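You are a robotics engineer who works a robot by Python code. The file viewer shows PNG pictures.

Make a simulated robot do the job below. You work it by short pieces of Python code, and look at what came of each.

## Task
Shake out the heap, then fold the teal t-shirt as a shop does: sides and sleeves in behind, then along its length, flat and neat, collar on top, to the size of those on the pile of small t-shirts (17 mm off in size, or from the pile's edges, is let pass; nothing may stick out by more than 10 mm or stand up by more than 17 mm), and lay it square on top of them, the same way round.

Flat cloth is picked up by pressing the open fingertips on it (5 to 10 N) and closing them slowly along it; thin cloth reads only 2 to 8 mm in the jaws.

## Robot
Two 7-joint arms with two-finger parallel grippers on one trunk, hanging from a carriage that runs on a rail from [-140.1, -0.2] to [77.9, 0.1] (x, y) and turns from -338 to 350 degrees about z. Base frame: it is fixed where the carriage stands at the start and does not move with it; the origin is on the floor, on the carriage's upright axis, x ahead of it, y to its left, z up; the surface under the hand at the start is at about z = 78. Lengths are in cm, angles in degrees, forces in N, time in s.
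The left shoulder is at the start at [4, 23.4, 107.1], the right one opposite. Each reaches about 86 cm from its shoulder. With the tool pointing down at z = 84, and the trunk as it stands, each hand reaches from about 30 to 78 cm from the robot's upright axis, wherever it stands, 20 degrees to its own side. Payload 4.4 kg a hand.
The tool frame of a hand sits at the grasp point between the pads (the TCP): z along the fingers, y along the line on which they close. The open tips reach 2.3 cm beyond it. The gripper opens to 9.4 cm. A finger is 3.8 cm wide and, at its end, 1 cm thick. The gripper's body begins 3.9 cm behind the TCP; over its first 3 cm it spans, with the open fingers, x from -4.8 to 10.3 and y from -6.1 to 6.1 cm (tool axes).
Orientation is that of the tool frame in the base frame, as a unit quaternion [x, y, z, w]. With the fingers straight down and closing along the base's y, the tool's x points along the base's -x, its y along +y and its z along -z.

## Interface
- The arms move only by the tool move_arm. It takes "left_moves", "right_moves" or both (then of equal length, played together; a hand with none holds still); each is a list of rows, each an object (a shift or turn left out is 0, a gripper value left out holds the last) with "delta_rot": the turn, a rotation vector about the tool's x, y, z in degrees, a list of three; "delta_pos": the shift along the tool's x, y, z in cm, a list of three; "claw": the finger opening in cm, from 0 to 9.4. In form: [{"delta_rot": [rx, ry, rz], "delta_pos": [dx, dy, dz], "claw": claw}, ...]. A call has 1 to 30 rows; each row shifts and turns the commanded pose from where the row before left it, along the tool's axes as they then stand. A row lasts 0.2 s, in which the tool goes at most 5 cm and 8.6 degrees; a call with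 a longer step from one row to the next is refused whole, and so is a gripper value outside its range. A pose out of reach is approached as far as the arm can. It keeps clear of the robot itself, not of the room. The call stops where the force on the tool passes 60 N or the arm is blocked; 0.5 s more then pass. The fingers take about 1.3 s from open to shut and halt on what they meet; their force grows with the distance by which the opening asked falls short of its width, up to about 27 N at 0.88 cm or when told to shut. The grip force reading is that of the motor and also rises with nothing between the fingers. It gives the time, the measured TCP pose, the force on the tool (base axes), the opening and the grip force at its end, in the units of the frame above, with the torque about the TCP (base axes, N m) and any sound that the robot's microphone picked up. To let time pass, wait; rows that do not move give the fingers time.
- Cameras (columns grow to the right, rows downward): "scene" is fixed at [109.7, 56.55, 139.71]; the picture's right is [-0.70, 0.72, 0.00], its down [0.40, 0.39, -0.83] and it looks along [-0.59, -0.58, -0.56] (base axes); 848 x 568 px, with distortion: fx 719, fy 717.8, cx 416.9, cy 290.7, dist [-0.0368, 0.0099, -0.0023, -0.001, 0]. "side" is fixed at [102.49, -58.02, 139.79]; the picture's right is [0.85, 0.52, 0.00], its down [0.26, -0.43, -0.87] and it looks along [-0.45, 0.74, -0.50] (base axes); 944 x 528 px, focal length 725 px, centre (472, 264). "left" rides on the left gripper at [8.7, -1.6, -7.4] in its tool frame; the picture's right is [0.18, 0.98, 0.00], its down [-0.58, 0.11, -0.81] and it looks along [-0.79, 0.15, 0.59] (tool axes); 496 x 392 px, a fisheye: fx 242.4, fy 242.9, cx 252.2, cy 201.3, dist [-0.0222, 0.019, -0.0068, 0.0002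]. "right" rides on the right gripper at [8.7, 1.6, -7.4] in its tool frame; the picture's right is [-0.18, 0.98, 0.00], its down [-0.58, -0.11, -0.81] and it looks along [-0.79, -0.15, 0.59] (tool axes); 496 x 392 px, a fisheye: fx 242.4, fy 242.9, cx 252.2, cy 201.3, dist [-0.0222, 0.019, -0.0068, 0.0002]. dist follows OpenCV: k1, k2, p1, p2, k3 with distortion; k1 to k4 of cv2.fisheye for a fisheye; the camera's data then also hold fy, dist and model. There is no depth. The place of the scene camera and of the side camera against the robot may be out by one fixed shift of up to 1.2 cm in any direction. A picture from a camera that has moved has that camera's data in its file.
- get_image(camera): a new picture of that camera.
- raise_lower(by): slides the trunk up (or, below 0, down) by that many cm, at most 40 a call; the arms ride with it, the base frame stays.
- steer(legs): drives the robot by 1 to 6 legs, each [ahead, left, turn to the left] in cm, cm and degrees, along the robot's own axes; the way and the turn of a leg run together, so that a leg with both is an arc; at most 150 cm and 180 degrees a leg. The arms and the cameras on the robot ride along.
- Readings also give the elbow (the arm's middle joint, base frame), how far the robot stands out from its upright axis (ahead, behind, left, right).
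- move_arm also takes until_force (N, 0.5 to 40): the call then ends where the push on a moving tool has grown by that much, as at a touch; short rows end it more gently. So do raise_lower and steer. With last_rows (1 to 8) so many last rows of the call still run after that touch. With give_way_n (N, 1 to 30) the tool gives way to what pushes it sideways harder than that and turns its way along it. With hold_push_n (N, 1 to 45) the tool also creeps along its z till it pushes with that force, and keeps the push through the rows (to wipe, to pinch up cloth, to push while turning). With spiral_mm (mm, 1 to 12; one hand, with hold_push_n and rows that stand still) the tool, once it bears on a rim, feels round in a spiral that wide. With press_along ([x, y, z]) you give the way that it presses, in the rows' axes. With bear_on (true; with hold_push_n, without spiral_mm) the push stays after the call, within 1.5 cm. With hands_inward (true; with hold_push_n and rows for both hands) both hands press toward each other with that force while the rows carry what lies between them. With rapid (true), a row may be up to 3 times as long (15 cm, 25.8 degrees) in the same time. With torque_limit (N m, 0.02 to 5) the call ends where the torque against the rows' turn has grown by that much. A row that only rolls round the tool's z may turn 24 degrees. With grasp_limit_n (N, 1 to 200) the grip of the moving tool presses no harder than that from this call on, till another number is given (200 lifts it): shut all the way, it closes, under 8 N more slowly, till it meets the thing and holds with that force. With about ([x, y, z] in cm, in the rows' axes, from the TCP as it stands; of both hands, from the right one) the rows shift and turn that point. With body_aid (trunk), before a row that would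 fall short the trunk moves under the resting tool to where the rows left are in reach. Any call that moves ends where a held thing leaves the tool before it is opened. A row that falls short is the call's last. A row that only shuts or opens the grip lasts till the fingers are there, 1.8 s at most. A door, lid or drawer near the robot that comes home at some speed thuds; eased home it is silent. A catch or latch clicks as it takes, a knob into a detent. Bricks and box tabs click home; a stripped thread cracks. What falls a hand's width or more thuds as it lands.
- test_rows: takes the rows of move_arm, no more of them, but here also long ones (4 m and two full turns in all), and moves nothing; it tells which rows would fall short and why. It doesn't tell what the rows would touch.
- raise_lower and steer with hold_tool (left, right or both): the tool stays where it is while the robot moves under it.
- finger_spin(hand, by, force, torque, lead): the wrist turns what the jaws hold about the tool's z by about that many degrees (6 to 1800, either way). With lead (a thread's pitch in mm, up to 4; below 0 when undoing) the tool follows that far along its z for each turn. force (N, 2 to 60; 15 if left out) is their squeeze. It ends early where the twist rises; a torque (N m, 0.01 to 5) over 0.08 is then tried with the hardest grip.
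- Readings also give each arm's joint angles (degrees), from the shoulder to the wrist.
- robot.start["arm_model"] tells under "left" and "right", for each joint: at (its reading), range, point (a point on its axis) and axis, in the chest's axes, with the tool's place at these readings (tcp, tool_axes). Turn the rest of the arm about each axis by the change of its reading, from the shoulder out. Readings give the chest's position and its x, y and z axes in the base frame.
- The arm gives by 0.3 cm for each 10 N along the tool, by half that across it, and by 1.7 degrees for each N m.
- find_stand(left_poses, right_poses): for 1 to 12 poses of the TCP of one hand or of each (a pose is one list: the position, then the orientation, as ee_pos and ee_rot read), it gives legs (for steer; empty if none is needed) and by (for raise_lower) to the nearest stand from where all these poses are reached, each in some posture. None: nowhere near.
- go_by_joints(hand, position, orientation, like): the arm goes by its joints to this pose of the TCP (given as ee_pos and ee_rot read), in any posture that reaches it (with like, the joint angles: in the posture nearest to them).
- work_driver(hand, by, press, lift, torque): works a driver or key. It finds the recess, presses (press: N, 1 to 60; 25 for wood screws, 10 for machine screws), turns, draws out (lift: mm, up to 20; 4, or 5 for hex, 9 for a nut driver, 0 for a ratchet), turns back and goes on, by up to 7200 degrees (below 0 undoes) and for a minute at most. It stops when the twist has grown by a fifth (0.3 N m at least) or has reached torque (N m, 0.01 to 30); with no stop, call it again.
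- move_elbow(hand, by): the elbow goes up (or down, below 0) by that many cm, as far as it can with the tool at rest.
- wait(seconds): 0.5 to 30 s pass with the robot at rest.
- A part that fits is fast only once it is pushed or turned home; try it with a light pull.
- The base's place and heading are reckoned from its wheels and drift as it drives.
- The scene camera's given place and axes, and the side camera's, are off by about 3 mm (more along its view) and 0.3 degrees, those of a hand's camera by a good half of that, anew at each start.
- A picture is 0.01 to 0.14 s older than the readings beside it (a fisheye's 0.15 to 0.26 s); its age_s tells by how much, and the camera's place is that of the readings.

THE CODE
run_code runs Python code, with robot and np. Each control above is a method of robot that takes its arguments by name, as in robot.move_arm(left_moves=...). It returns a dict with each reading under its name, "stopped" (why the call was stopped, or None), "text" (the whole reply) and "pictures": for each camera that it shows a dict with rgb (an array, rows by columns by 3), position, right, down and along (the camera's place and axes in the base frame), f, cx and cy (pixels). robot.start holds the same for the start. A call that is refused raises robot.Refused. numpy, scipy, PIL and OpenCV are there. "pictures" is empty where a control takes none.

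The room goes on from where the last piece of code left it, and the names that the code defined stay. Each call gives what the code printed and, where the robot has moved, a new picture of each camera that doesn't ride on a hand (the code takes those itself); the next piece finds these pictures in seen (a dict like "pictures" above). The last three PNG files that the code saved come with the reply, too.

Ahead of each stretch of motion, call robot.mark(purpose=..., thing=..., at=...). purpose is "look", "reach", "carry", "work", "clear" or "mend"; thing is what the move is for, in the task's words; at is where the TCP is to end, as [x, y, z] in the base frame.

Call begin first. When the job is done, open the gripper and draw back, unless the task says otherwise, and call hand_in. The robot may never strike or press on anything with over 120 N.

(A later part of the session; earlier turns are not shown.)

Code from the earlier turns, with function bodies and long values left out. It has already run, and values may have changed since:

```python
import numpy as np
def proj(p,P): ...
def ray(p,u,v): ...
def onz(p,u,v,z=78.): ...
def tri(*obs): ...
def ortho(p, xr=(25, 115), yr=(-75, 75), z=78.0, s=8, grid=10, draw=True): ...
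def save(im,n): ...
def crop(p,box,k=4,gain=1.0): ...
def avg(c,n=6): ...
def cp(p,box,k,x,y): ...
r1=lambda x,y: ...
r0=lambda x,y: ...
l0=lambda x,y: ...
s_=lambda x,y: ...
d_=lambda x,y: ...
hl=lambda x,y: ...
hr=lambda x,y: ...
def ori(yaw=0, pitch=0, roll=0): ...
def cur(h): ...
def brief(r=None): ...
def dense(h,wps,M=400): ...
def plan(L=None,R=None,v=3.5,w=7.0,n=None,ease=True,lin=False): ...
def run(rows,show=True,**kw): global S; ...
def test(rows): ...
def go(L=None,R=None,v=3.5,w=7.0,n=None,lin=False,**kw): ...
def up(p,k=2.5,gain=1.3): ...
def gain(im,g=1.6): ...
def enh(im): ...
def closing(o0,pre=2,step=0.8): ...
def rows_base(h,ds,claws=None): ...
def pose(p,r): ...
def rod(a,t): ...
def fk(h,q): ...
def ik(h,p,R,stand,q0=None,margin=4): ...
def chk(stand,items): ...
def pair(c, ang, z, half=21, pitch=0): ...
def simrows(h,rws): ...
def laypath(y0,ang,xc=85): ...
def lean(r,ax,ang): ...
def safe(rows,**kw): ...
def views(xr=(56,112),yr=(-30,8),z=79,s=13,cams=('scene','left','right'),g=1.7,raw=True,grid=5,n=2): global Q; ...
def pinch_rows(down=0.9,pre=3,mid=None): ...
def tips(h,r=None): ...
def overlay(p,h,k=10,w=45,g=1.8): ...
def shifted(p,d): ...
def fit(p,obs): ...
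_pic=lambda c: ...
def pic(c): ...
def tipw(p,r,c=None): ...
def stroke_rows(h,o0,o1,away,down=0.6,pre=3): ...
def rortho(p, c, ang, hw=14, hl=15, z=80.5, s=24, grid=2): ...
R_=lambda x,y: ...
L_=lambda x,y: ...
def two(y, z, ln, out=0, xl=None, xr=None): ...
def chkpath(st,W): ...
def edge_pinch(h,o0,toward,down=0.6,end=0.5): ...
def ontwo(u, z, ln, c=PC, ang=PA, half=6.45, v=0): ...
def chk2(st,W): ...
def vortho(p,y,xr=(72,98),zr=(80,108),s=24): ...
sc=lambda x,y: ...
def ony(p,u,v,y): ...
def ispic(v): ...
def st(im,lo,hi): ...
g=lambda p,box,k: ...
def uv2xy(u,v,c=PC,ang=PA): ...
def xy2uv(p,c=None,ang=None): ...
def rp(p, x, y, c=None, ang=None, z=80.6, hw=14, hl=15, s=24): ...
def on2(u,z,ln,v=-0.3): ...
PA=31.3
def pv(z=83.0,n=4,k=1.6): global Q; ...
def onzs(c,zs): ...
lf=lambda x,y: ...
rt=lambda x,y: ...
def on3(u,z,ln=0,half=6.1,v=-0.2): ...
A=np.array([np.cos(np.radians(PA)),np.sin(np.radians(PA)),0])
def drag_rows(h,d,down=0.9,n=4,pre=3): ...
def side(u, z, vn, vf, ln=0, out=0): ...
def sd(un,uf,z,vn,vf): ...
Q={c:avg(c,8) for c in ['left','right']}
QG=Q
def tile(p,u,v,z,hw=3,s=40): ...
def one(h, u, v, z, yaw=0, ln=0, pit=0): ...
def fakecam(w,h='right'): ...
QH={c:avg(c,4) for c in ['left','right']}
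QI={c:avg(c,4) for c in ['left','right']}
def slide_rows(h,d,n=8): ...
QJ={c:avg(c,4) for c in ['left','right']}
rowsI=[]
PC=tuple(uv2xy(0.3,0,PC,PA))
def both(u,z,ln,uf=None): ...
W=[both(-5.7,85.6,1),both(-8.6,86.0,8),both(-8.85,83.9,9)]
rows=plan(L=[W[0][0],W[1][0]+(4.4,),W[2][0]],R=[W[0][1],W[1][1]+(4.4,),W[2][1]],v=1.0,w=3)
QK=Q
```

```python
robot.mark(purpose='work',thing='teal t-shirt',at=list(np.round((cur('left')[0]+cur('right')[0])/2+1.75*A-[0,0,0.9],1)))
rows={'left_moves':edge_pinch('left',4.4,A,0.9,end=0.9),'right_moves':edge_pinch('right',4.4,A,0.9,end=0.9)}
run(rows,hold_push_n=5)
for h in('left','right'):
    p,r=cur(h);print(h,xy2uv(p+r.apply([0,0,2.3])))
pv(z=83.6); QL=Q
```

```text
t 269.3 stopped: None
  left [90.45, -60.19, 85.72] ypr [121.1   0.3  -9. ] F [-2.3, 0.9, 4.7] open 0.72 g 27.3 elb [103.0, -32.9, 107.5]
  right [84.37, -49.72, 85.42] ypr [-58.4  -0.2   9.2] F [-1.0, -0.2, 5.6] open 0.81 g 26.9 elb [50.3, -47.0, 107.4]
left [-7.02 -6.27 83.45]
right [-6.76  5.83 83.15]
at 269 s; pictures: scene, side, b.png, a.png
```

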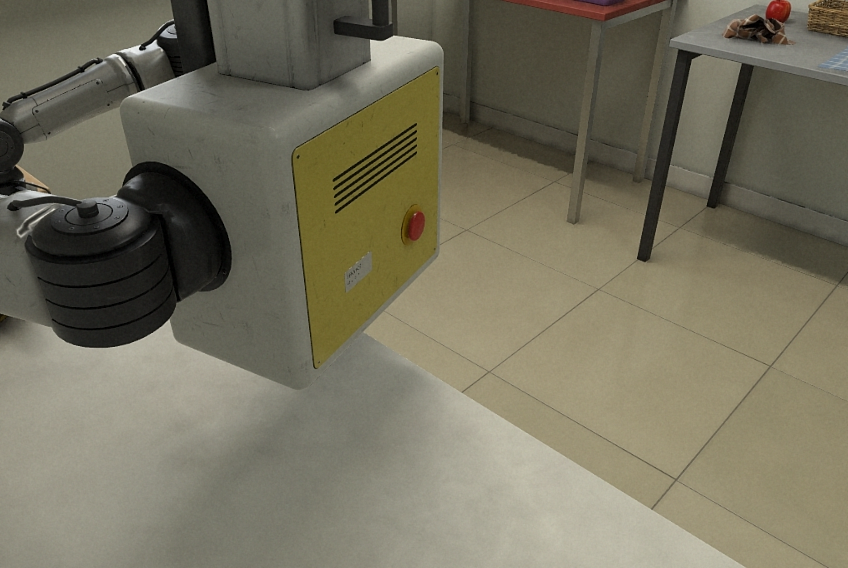

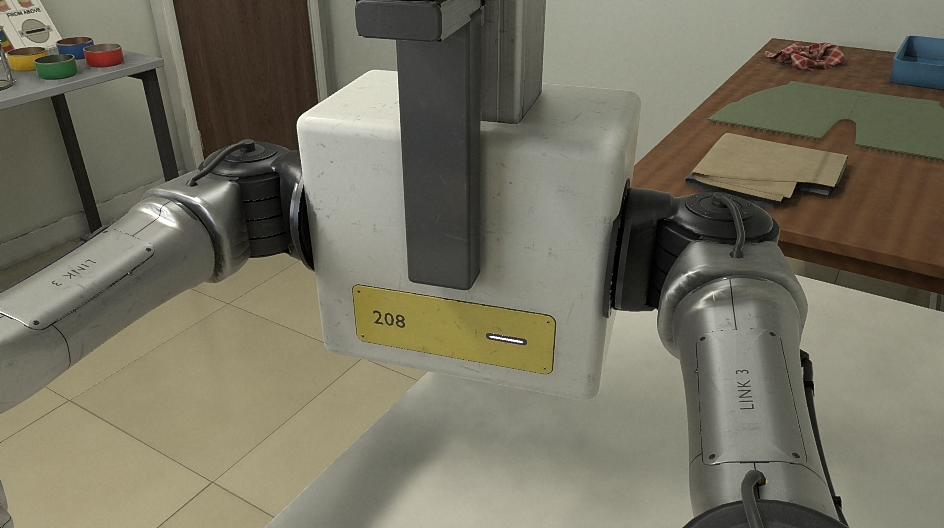

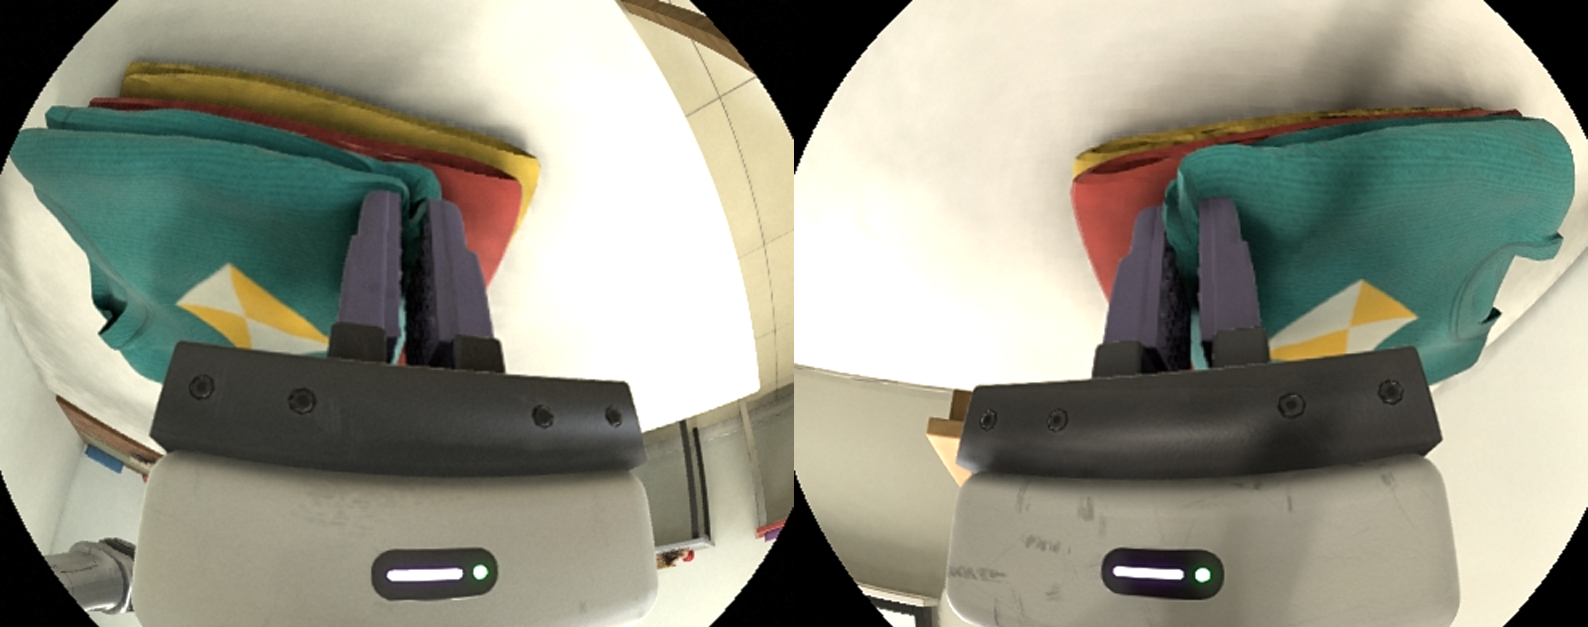

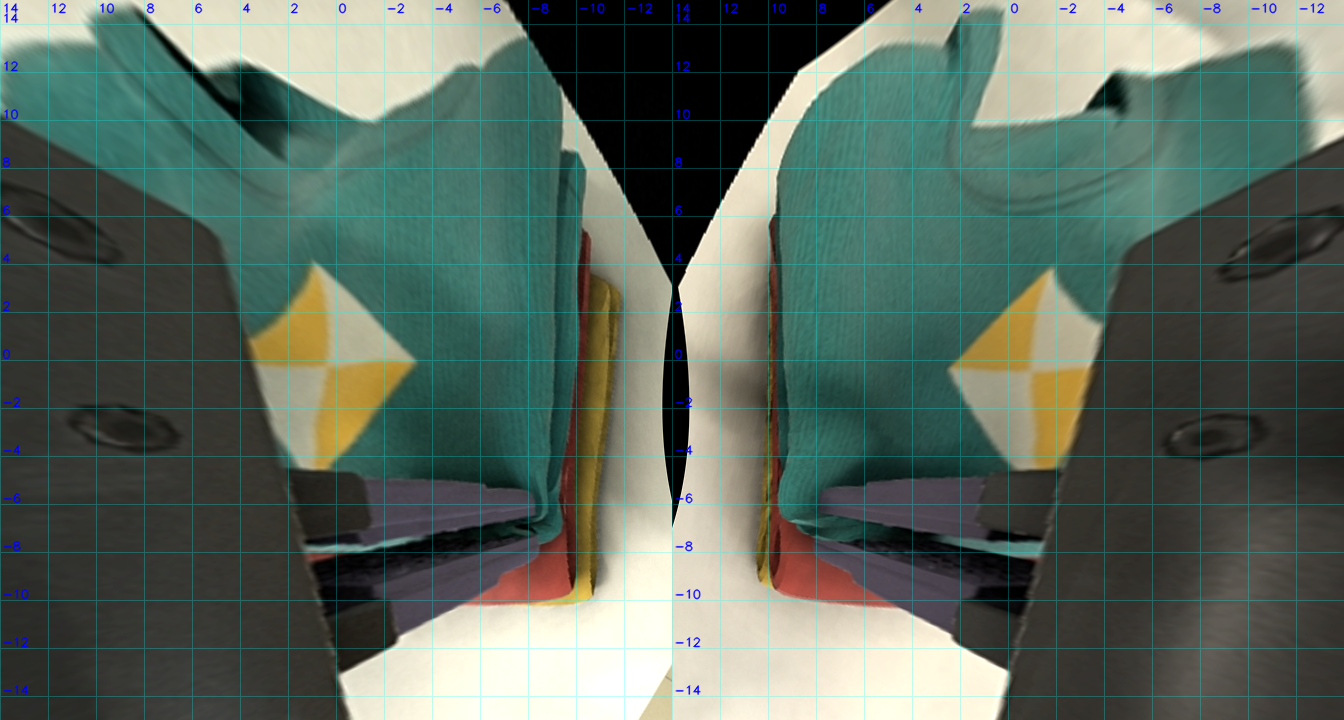

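```python
W=[both(-6.85,85.0,12,uf=-7.05),both(-8.8,85.0,22,uf=-9.05),both(-8.95,83.8,26,uf=-9.2)]
rows=plan(L=[w[0] for w in W],R=[w[1] for w in W],v=0.8,w=3)
robot.mark(purpose='work',thing='teal t-shirt',at=list(np.round((W[-1][0][0]+W[-1][1][0])/2,1)))
print(len(rows['left_moves']))
safe(rows)
Q={c:avg(c,6) for c in ['left','right']};QM=Q
save(crop(Q['left'],(35,15,345,235),4.5,1.8),'a.png')
save(crop(Q['right'],(165,25,475,245),4.5,1.8),'b.png')
rowsI=[]
for (c,u,v,z) in [('left',8,-10,78.4),('left',9,-9,80.3),('left',10,-9,82.5),('left',-11,-8.5,80.6),('right',-11,8.5,80.6)]:
    rowsI.append(np.hstack([tile(q[c],u,v,z) for q in (QK,QL,QM)]))
save(np.vstack(rowsI),'c.png')
```

```text
9
t 271.6 stopped: None
  left [88.18, -61.67, 85.77] ypr [121.4  -0.4 -26. ] F [-2.5, 1.8, 3.6] open 0.66 g 26.9 elb [93.1, -35.0, 106.1]
  right [81.91, -51.14, 85.74] ypr [-58.5   0.2  25.9] F [-2.4, -0.6, 2.8] open 0.75 g 24.7 elb [44.2, -47.2, 103.8]
at 272 s; pictures: scene, side, a.png, b.png, c.png
```

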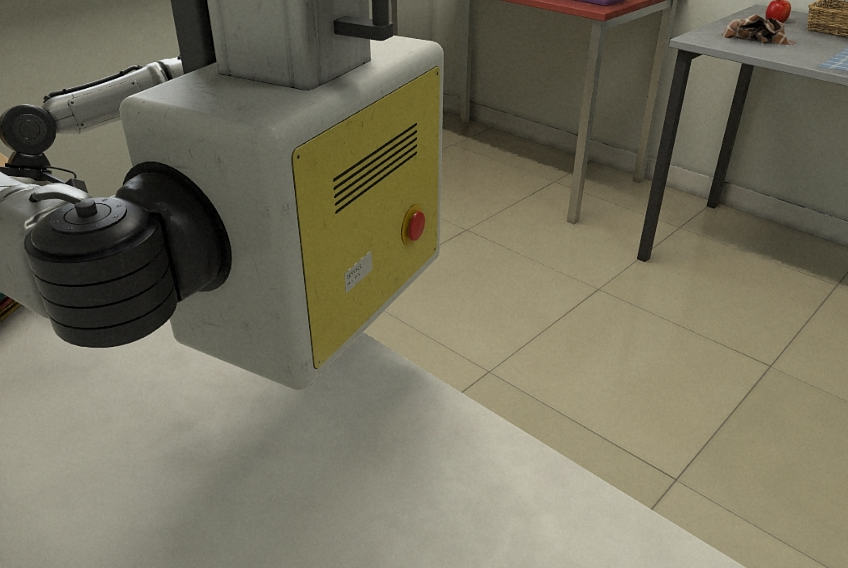

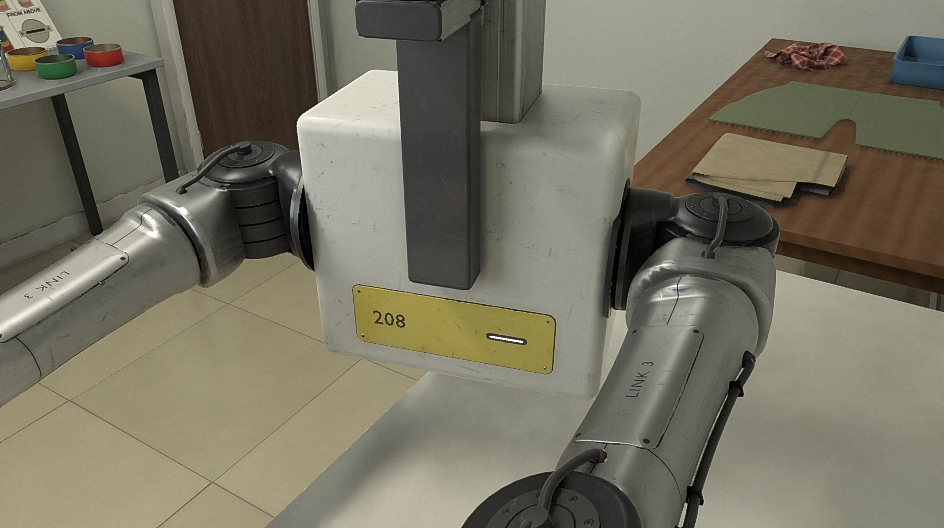

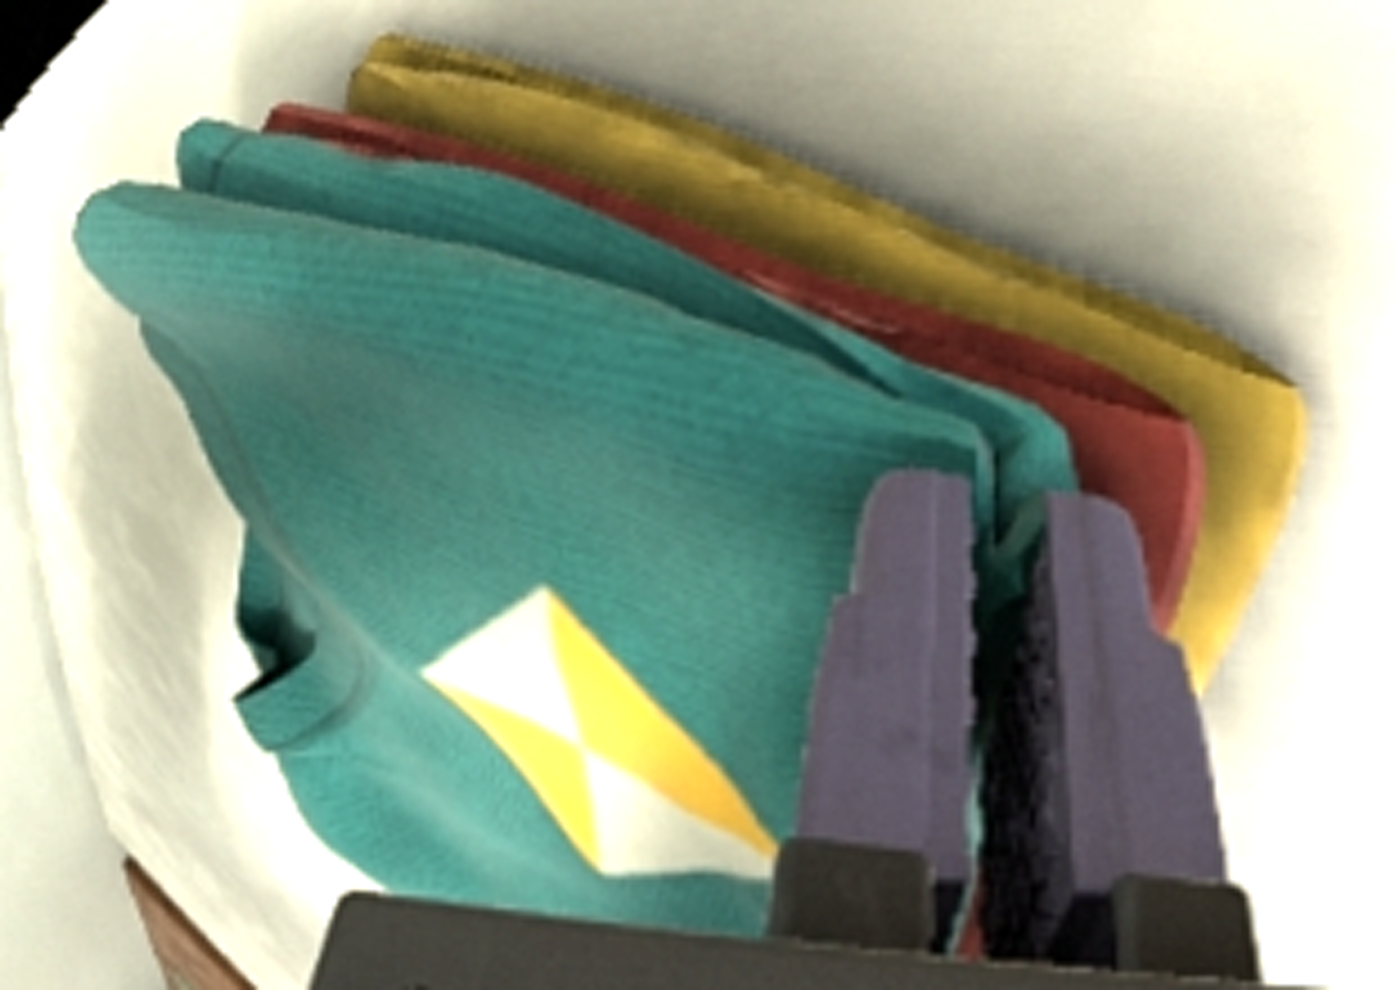

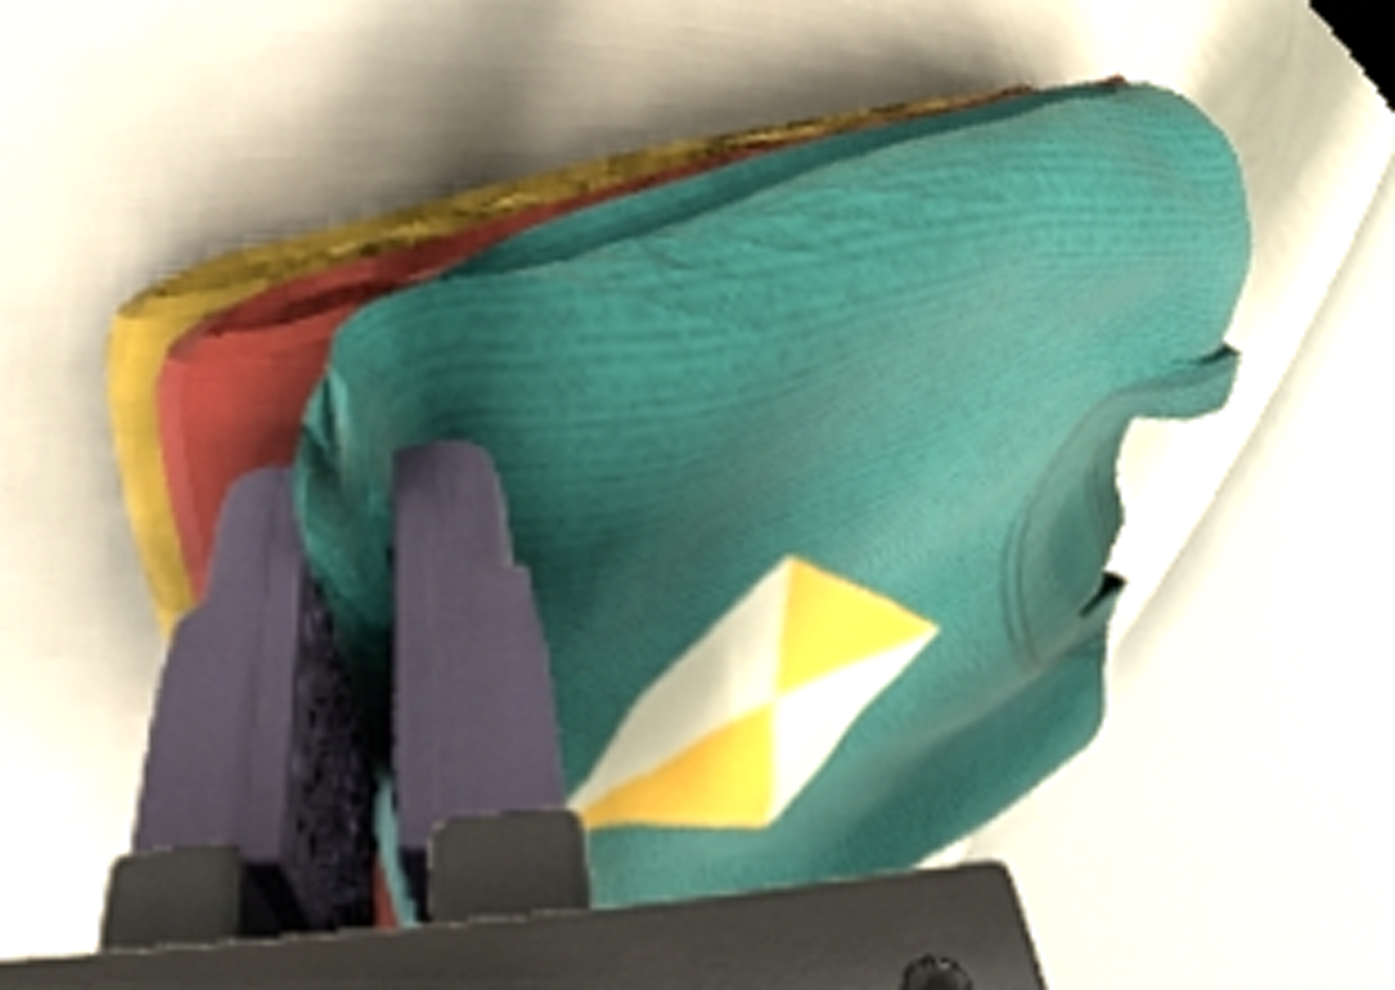

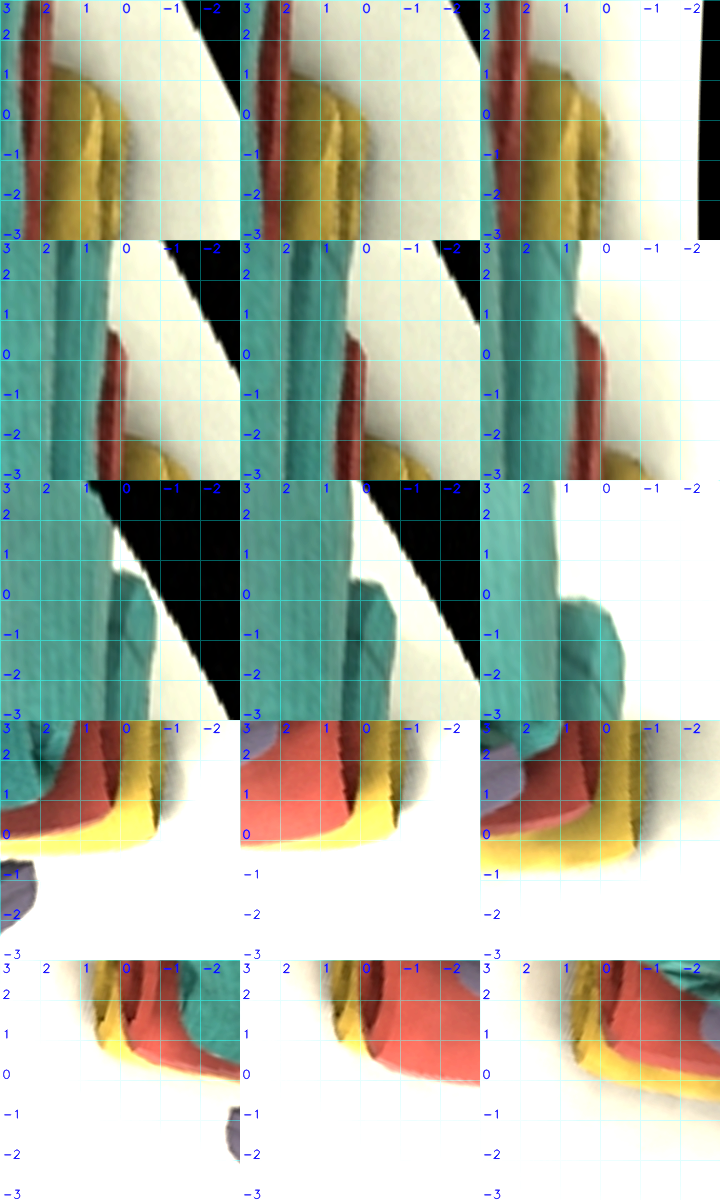

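```python
lf=lambda x,y:cp(Q['left'],(35,15),4.5,x,y); rt=lambda x,y:cp(Q['right'],(165,25),4.5,x,y)
pts={'kite c':[lf(584,750),rt(776,700)],'kite top':[lf(420,672),rt(940,628)],'kite far':[lf(545,585),rt(768,826)],'kite near':[lf(604,874),rt(792,555)],
'near neck in':[lf(234,700),rt(1228,405)],'near neck out':[lf(268,748),rt(1238,350)],'collar apex':[lf(370,670),rt(1003,575)],'far neck':[lf(140,320),rt(1126,578)],'far sh':[lf(78,225),rt(1098,735)]}
for k,v in pts.items(): 
    t=tri(*v);print(k,xy2uv(t[0]).tolist(),t[1])
print('hem far',onzs(lf(180,140),(82,82.5,83)))
```

```text
kite c [-2.72, -0.11, 84.09] [0.06, 0.06]
kite top [1.2, -0.2, 84.43] [0.07, 0.07]
kite far [-2.53, -4.0, 84.28] [0.1, 0.1]
kite near [-2.89, 3.48, 84.22] [0.05, 0.05]
near neck in [8.15, 3.55, 85.6] [0.03, 0.03]
near neck out [7.58, 5.05, 85.58] [0.05, 0.05]
collar apex [2.79, 0.5, 84.55] [0.09, 0.09]
far neck [11.63, -4.88, 83.29] [0.11, 0.11]
far sh [9.63, -8.4, 85.1] [0.0, 0.0]
hem far [[10.7, -8.8, 82.0], [9.7, -9.08, 82.5], [8.7, -9.35, 83.0]]
at 272 s; pictures: none, as the robot has not moved
```

```python
robot.mark(purpose='clear',thing='teal t-shirt',at=list(np.round(np.r_[uv2xy(-1,0,PC,PA),101],1)))
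run({k:[{'claw':2.0},{},{}] for k in ('left_moves','right_moves')},show=False)
W=[both(-10.9,84.4,19),both(-12.7,84.8,11),both(-10.5,90.5,5),side(-1,99,6.3,-6.6)]
rows=plan(L=[w[0] for w in W],R=[w[1] for w in W],v=1.8,w=4)
print(len(rows['left_moves']))
safe(rows)
Q={c:avg(c,8) for c in ['left','right']};QN=Q
save(crop(Q['left'],(110,5,350,185),5.8,1.9),'a.png')
save(crop(Q['right'],(150,10,390,190),5.8,1.9),'b.png')
save(np.hstack([rortho(Q[c],PC,PA,z=84) for c in ('left','right')]),'c.png')
print([xy2uv(Q[c]['position']) for c in Q])
```

```text
16
t 281.0 stopped: None
  left [96.18, -57.16, 101.31] ypr [1.211e+02 2.000e-01 1.000e-01] F [-1.9, 0.0, 0.6] open 1.98 g 0.1 elb [110.7, -28.0, 115.2]
  right [89.44, -46.11, 101.25] ypr [-58.4  -0.3   0.1] F [-0.2, -0.9, -1.2] open 2.04 g 0.1 elb [56.8, -43.9, 117.4]
[array([  0.79, -15.34, 108.73]), array([  0.7 ,  14.9 , 108.79])]
at 281 s; pictures: scene, side, a.png, b.png, c.png
```

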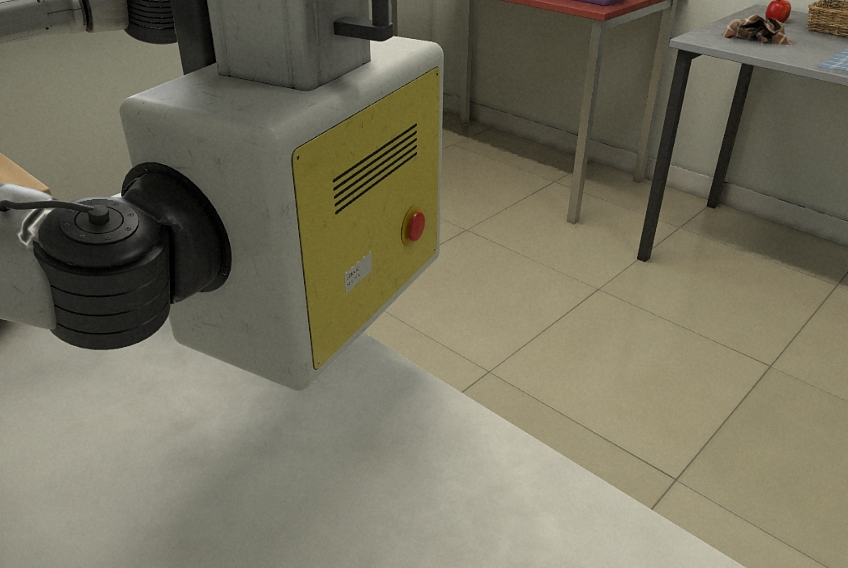

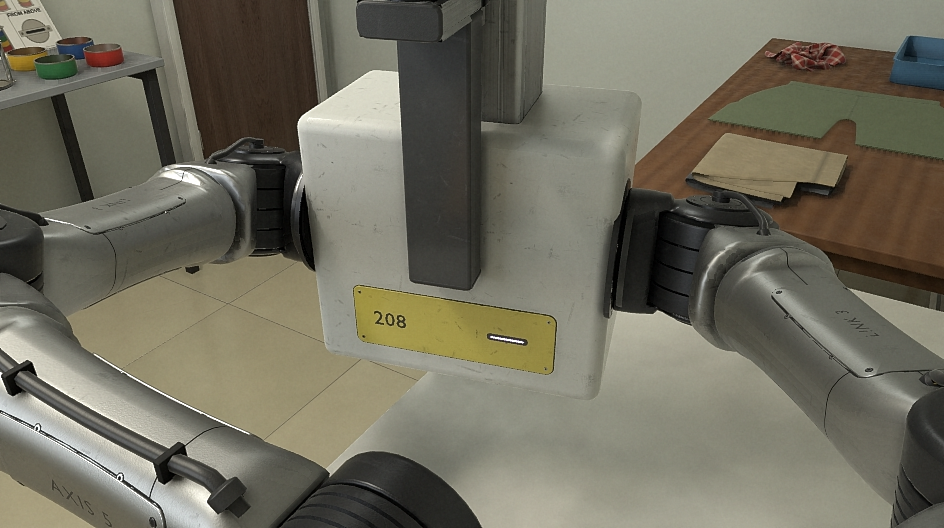

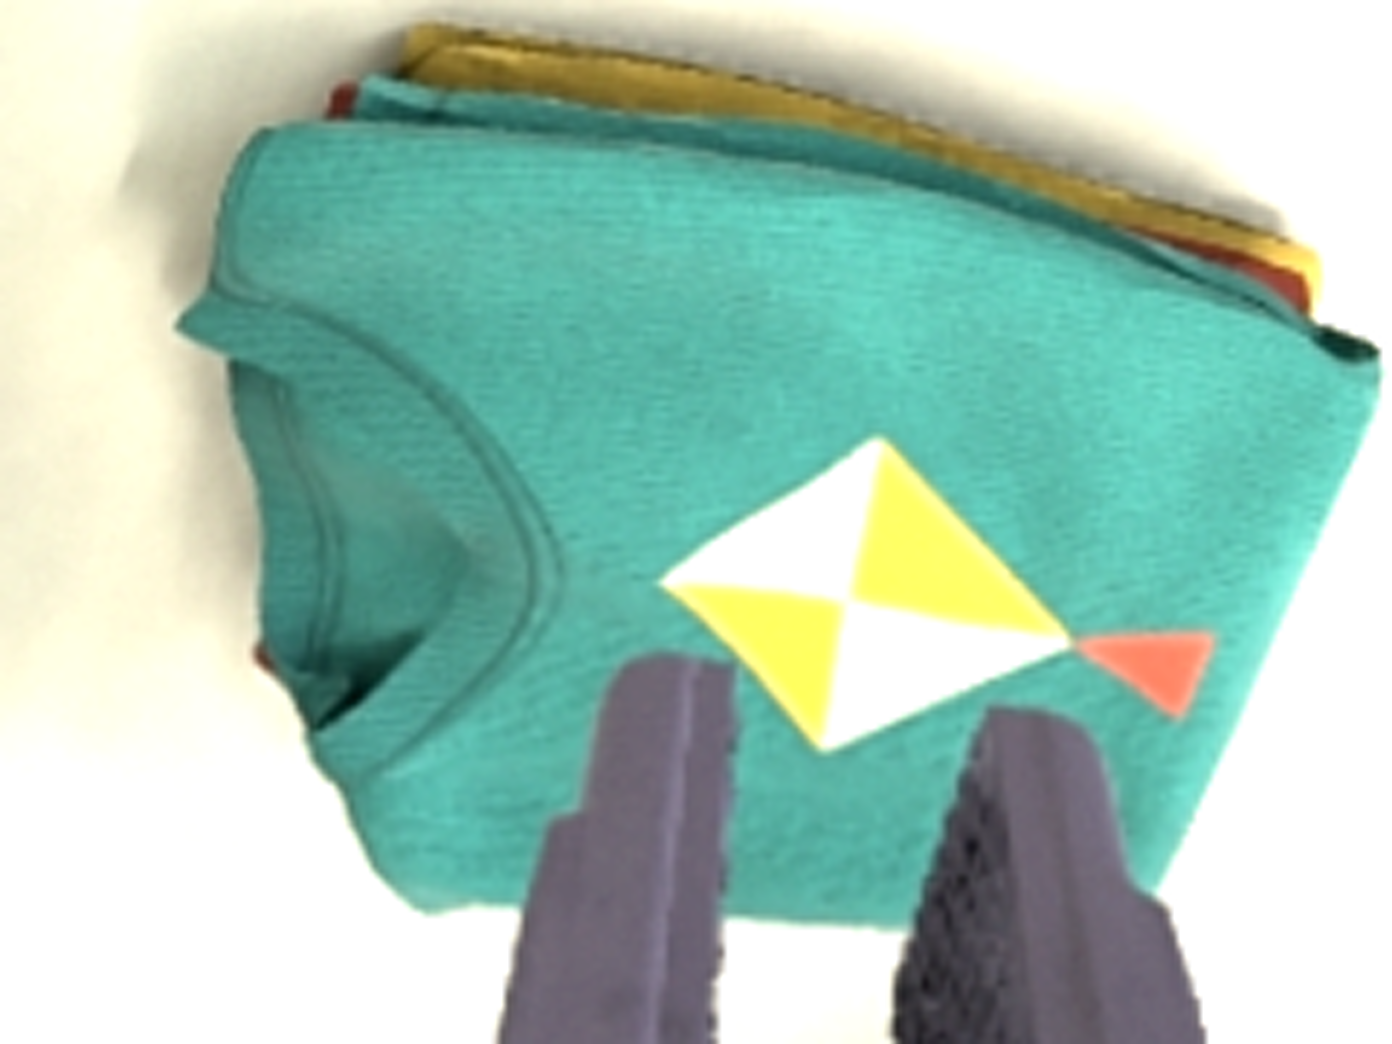

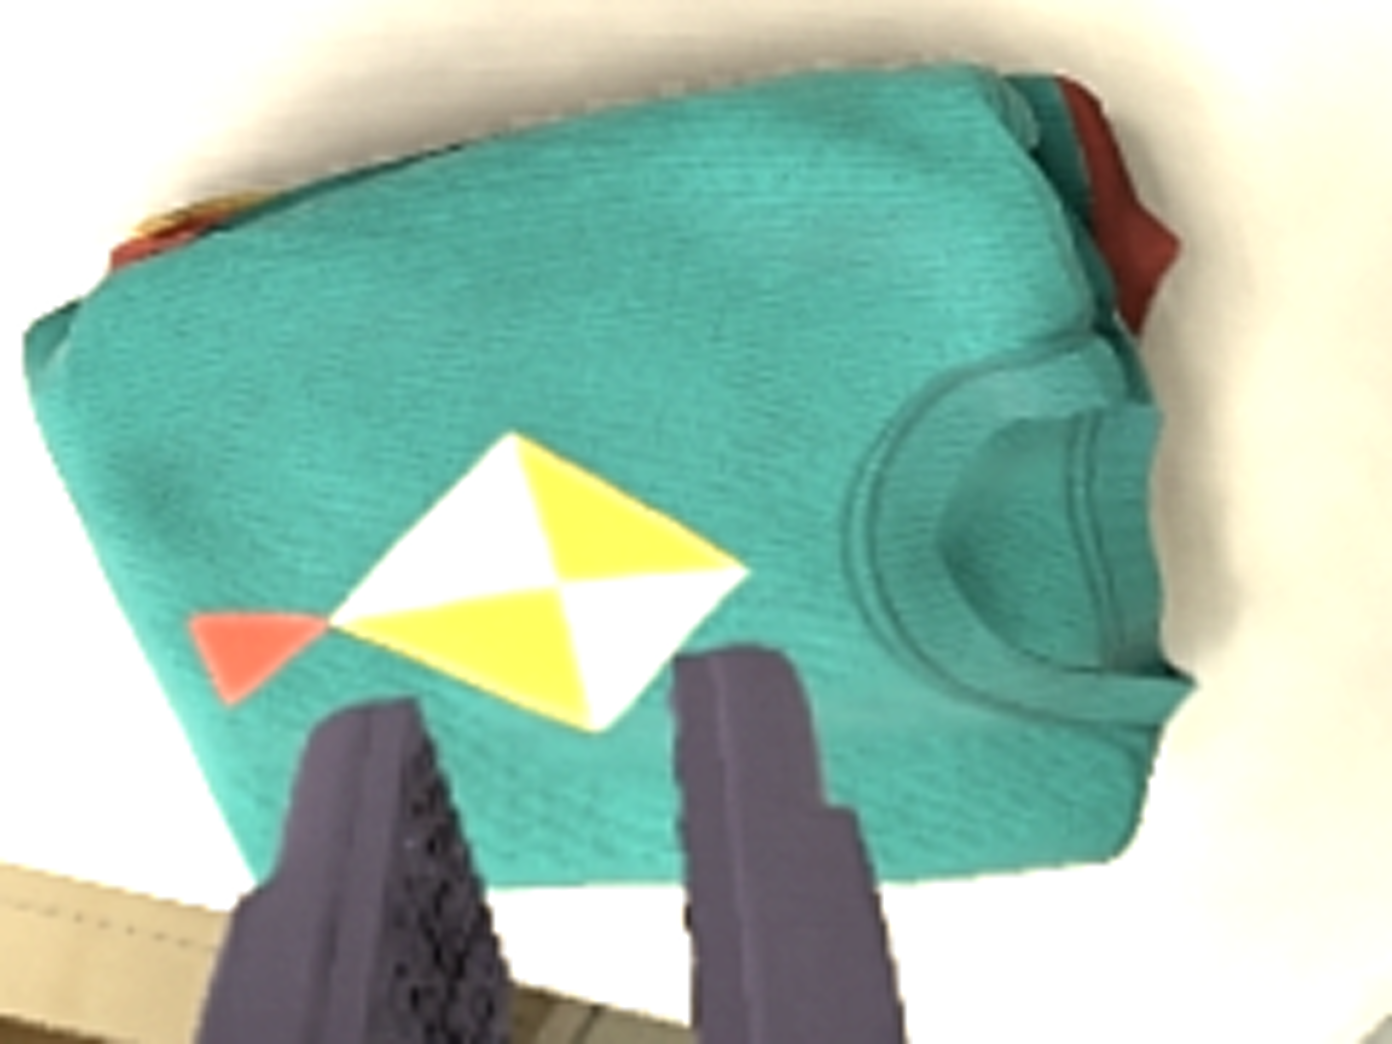

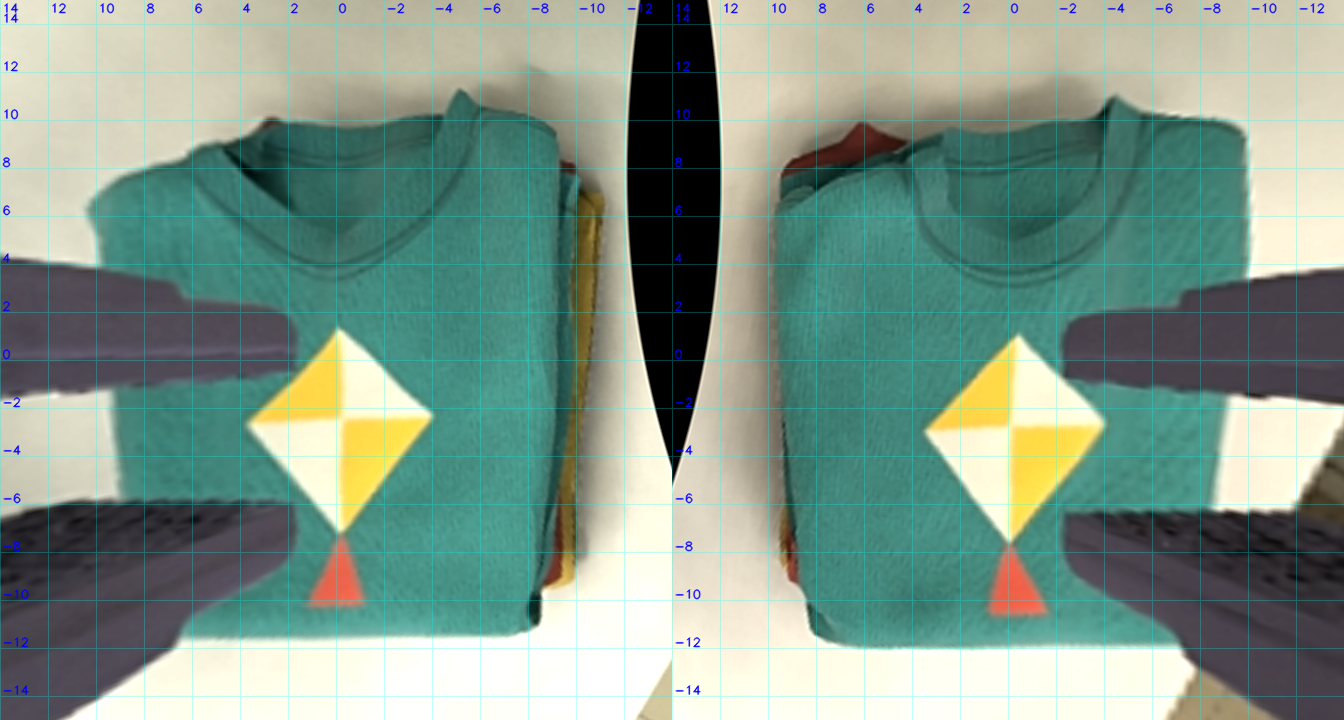

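```python
lf=lambda x,y:cp(Q['left'],(110,5),5.8,x,y); rt=lambda x,y:cp(Q['right'],(150,10),5.8,x,y)
pts={'kite c':[lf(848,600),rt(558,585)],'kite top':[lf(658,582),rt(751,571)],'kite bot':[lf(1074,643),rt(329,625)],'kite far':[lf(881,435),rt(597,733)],'kite near':[lf(823,753),rt(512,431)],'red far':[lf(1215,633),rt(230,707)],'red near':[lf(1180,720),rt(188,616)],
'near neck in':[lf(308,735),rt(1125,400)],'near neck out':[lf(345,790),rt(1098,330)],'collar apex':[lf(565,572),rt(843,545)],'collar in apex':[lf(470,550),rt(940,540)],'far neck in':[lf(176,326),rt(1199,684)],'far neck out':[lf(213,287),rt(1160,728)],'far sh':[lf(258,132),rt(1125,855)],'near sh':[lf(425,912),rt(985,75)],
'back collar near':[lf(275,672),rt(1160,410)],'back seam mid':[lf(343,555),rt(1075,545)],'red neck':[lf(254,655),rt(1183,243)]}
for k,v in pts.items(): 
    t=tri(*v);print(k,xy2uv(t[0]).tolist(),t[1])
print('hem far',onzs(lf(365,75),(82,82.5,83)));print('hem near',onzs(rt(1060,78),(82,82.5,83)),onzs(rt(1092,215),(82,82.5,83)))
print('red far corner',onzs(lf(335,85),(80.3,)),'red fold',onzs(lf(1308,290),(80.6,)),onzs(rt(112,255),(80.6,)))
print('fold far',onzs(lf(1382,365),(83,83.5,84)),'fold near',onzs(rt(24,350),(83,83.5,84)))
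save(st(g(Q['right'],(285,12,365,105),12),35,140),'a.png')
save(st(g(Q['left'],(140,95,220,172),12),30,120),'b.png')
```

```text
kite c [-2.64, -0.21, 83.89] [0.15, 0.15]
kite top [1.25, -0.27, 84.3] [0.11, 0.11]
kite bot [-7.52, -0.15, 83.93] [0.17, 0.17]
kite far [-2.53, -4.12, 84.0] [0.16, 0.16]
kite near [-2.8, 3.62, 84.22] [0.11, 0.11]
red far [-10.17, -1.41, 84.4] [0.15, 0.15]
red near [-10.28, 1.04, 84.29] [0.15, 0.15]
near neck in [8.41, 3.57, 85.55] [0.04, 0.04]
near neck out [7.75, 5.04, 85.59] [0.06, 0.06]
collar apex [3.17, -0.08, 84.0] [0.11, 0.11]
collar in apex [5.18, -0.3, 83.81] [0.1, 0.1]
far neck in [11.42, -4.94, 83.39] [0.08, 0.08]
far neck out [10.44, -5.91, 83.74] [0.1, 0.1]
far sh [9.46, -9.21, 84.47] [0.09, 0.09]
near sh [6.19, 9.64, 84.61] [0.03, 0.03]
back collar near [9.47, 2.78, 84.43] [0.0, 0.0]
back seam mid [7.82, -0.3, 84.39] [0.01, 0.01]
red neck [11.24, 5.01, 80.77] [0.06, 0.06]
hem far [[8.18, -9.78, 82.0], [8.04, -9.88, 82.5], [7.9, -9.98, 83.0]]
hem near [[8.25, 8.97, 82.0], [8.11, 9.08, 82.5], [7.97, 9.19, 83.0]] [[8.8, 6.08, 82.0], [8.65, 6.24, 82.5], [8.5, 6.41, 83.0]]
red far corner [[9.25, -9.2, 80.3]] red fold [[-10.63, -8.28, 80.6]] [[-10.56, 8.2, 80.6]]
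fold far [[-11.7, -7.85, 83.0], [-11.45, -7.99, 83.5], [-11.21, -8.14, 84.0]] fold near [[-12.07, 7.43, 83.0], [-11.82, 7.57, 83.5], [-11.58, 7.72, 84.0]]
at 281 s; pictures: a.png, b.png
```

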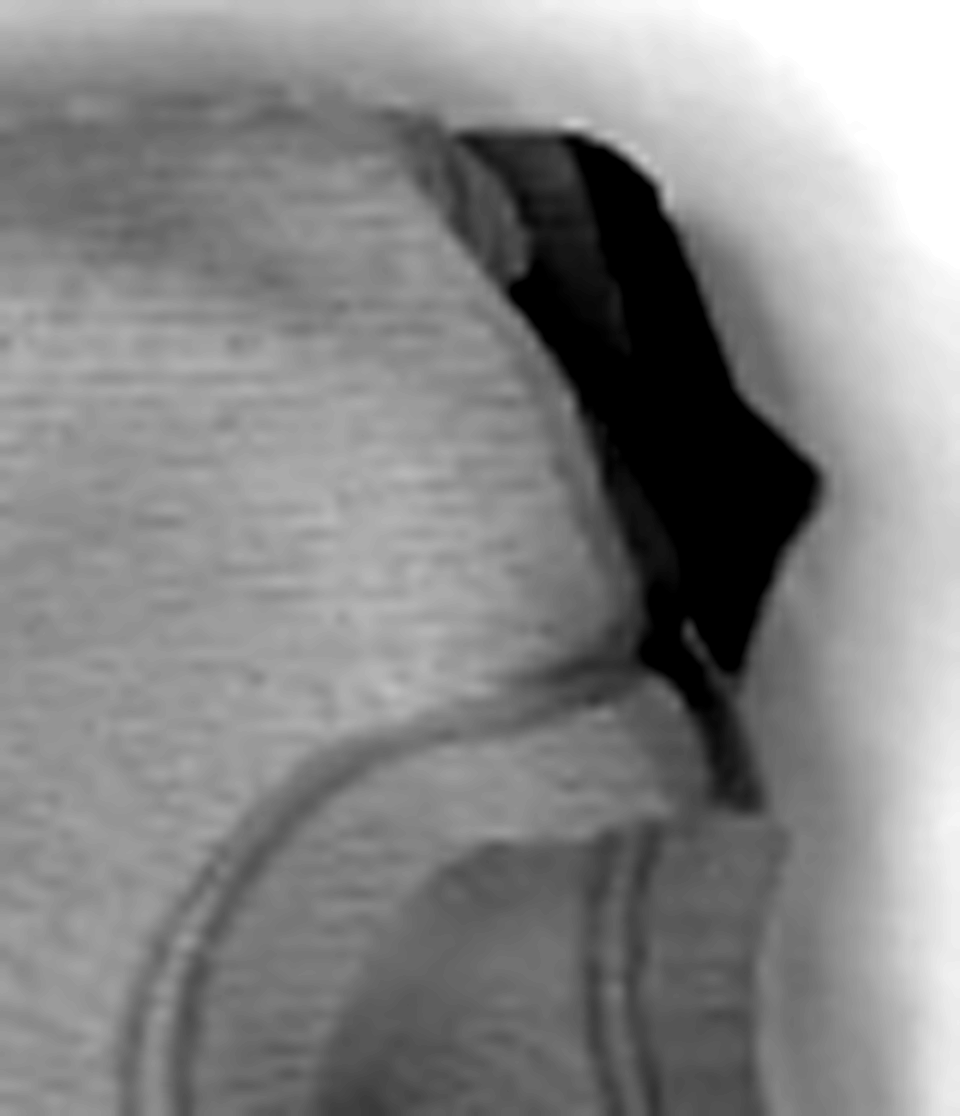

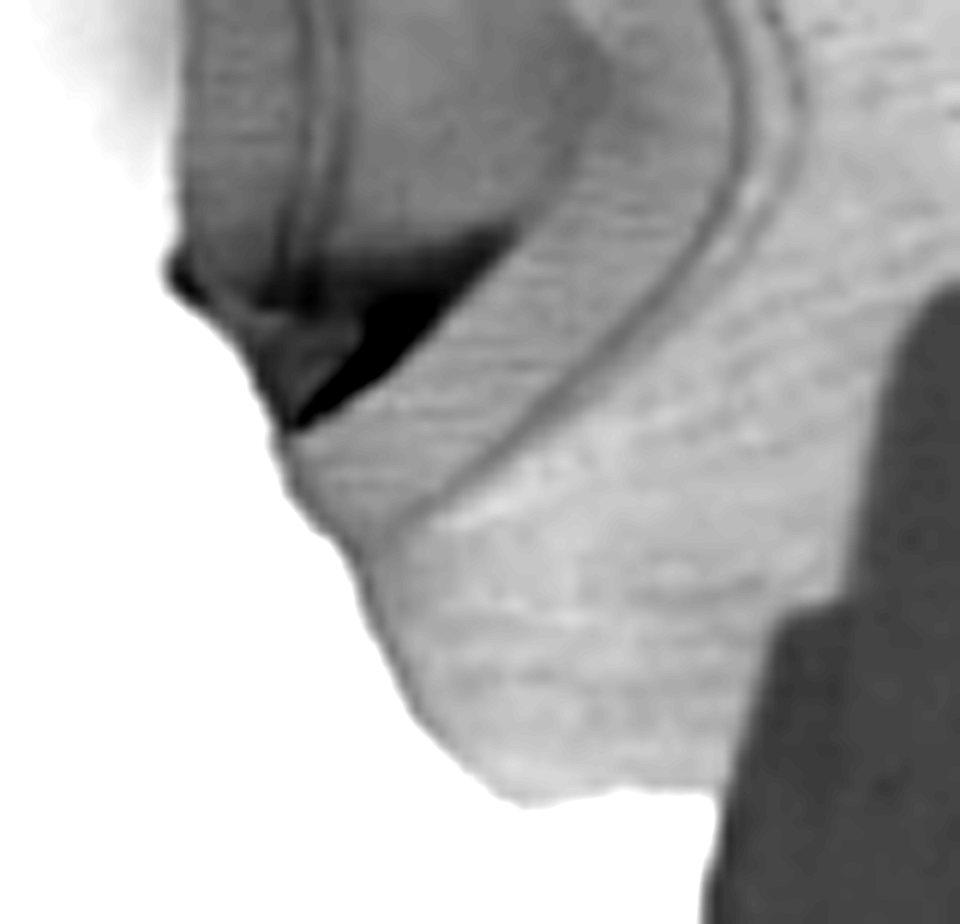

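```python
W=[one('right',5.5,5.6,91)+(0.0,),one('right',7.3,5.3,85.6)]
robot.mark(purpose='reach',thing='teal t-shirt',at=list(np.round(W[-1][0],1)))
rows=plan(R=W,v=2.0,w=4)
if safe(rows):
    QO={c:avg(c,6) for c in ['left','right']}
    robot.mark(purpose='work',thing='teal t-shirt',at=list(np.round(W[-1][0]-[0,0,2.2],1)))
    run({'right_moves':[{'delta_pos':[0,0,.6]}]*3+[{}]*10},hold_push_n=10)
    p,r=cur('right');print(xy2uv(p+r.apply([0,0,2.3])))
    QP={c:avg(c,6) for c in ['left','right']}
    robot.mark(purpose='clear',thing='teal t-shirt',at=list(np.round(one('right',10.5,6.5,90)[0],1)))
    safe(plan(R=[one('right',7.3,5.3,86.5),one('right',12.5,6.5,90)],v=1.6,w=4))
    QQ={c:avg(c,6) for c in ['left','right']}
    save(np.hstack([crop(q['left'],(125,20,235,175),4.2,1.9) for q in (QN,QP,QQ)]),'a.png')
    save(np.hstack([crop(q['right'],(60,20,400,260),2.1,1.8) for q in (QO,QQ)]),'b.png')
```

```text
t 283.4 stopped: None
  left [96.13, -57.17, 101.29] ypr [1.211e+02 2.000e-01 1.000e-01] F [-2.4, 0.3, 0.5] open 1.98 g 0.1 elb [110.6, -28.01, 115.2]
  right [96.98, -42.73, 87.93] ypr [-58.4  -0.1   0.1] F [0.3, 0.5, -0.9] open 0.0 g 18.1 elb [64.7, -41.6, 109.4]
t 288.1 stopped: None
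  left [96.15, -57.22, 101.36] ypr [1.211e+02 2.000e-01 1.000e-01] F [-1.5, 0.1, 0.7] open 1.98 g 0.0 elb [110.6, -28.01, 115.2]
  right [96.98, -42.73, 85.33] ypr [-58.4  -0.1   0.1] F [-1.5, 0.8, 9.5] open 0.0 g 18.7 elb [64.9, -41.5, 107.8]
[ 7.28  5.24 83.03]
t 290.2 stopped: None
  left [96.14, -57.19, 101.36] ypr [1.211e+02 2.000e-01 1.000e-01] F [-1.5, 0.0, 0.7] open 1.98 g 0.0 elb [110.6, -28.01, 115.2]
  right [100.76, -38.82, 91.93] ypr [-58.8   0.1  -0.4] F [0.2, -0.8, -1.4] open 0.0 g 18.4 elb [68.3, -38.8, 111.3]
at 290 s; pictures: scene, side, a.png, b.png
```

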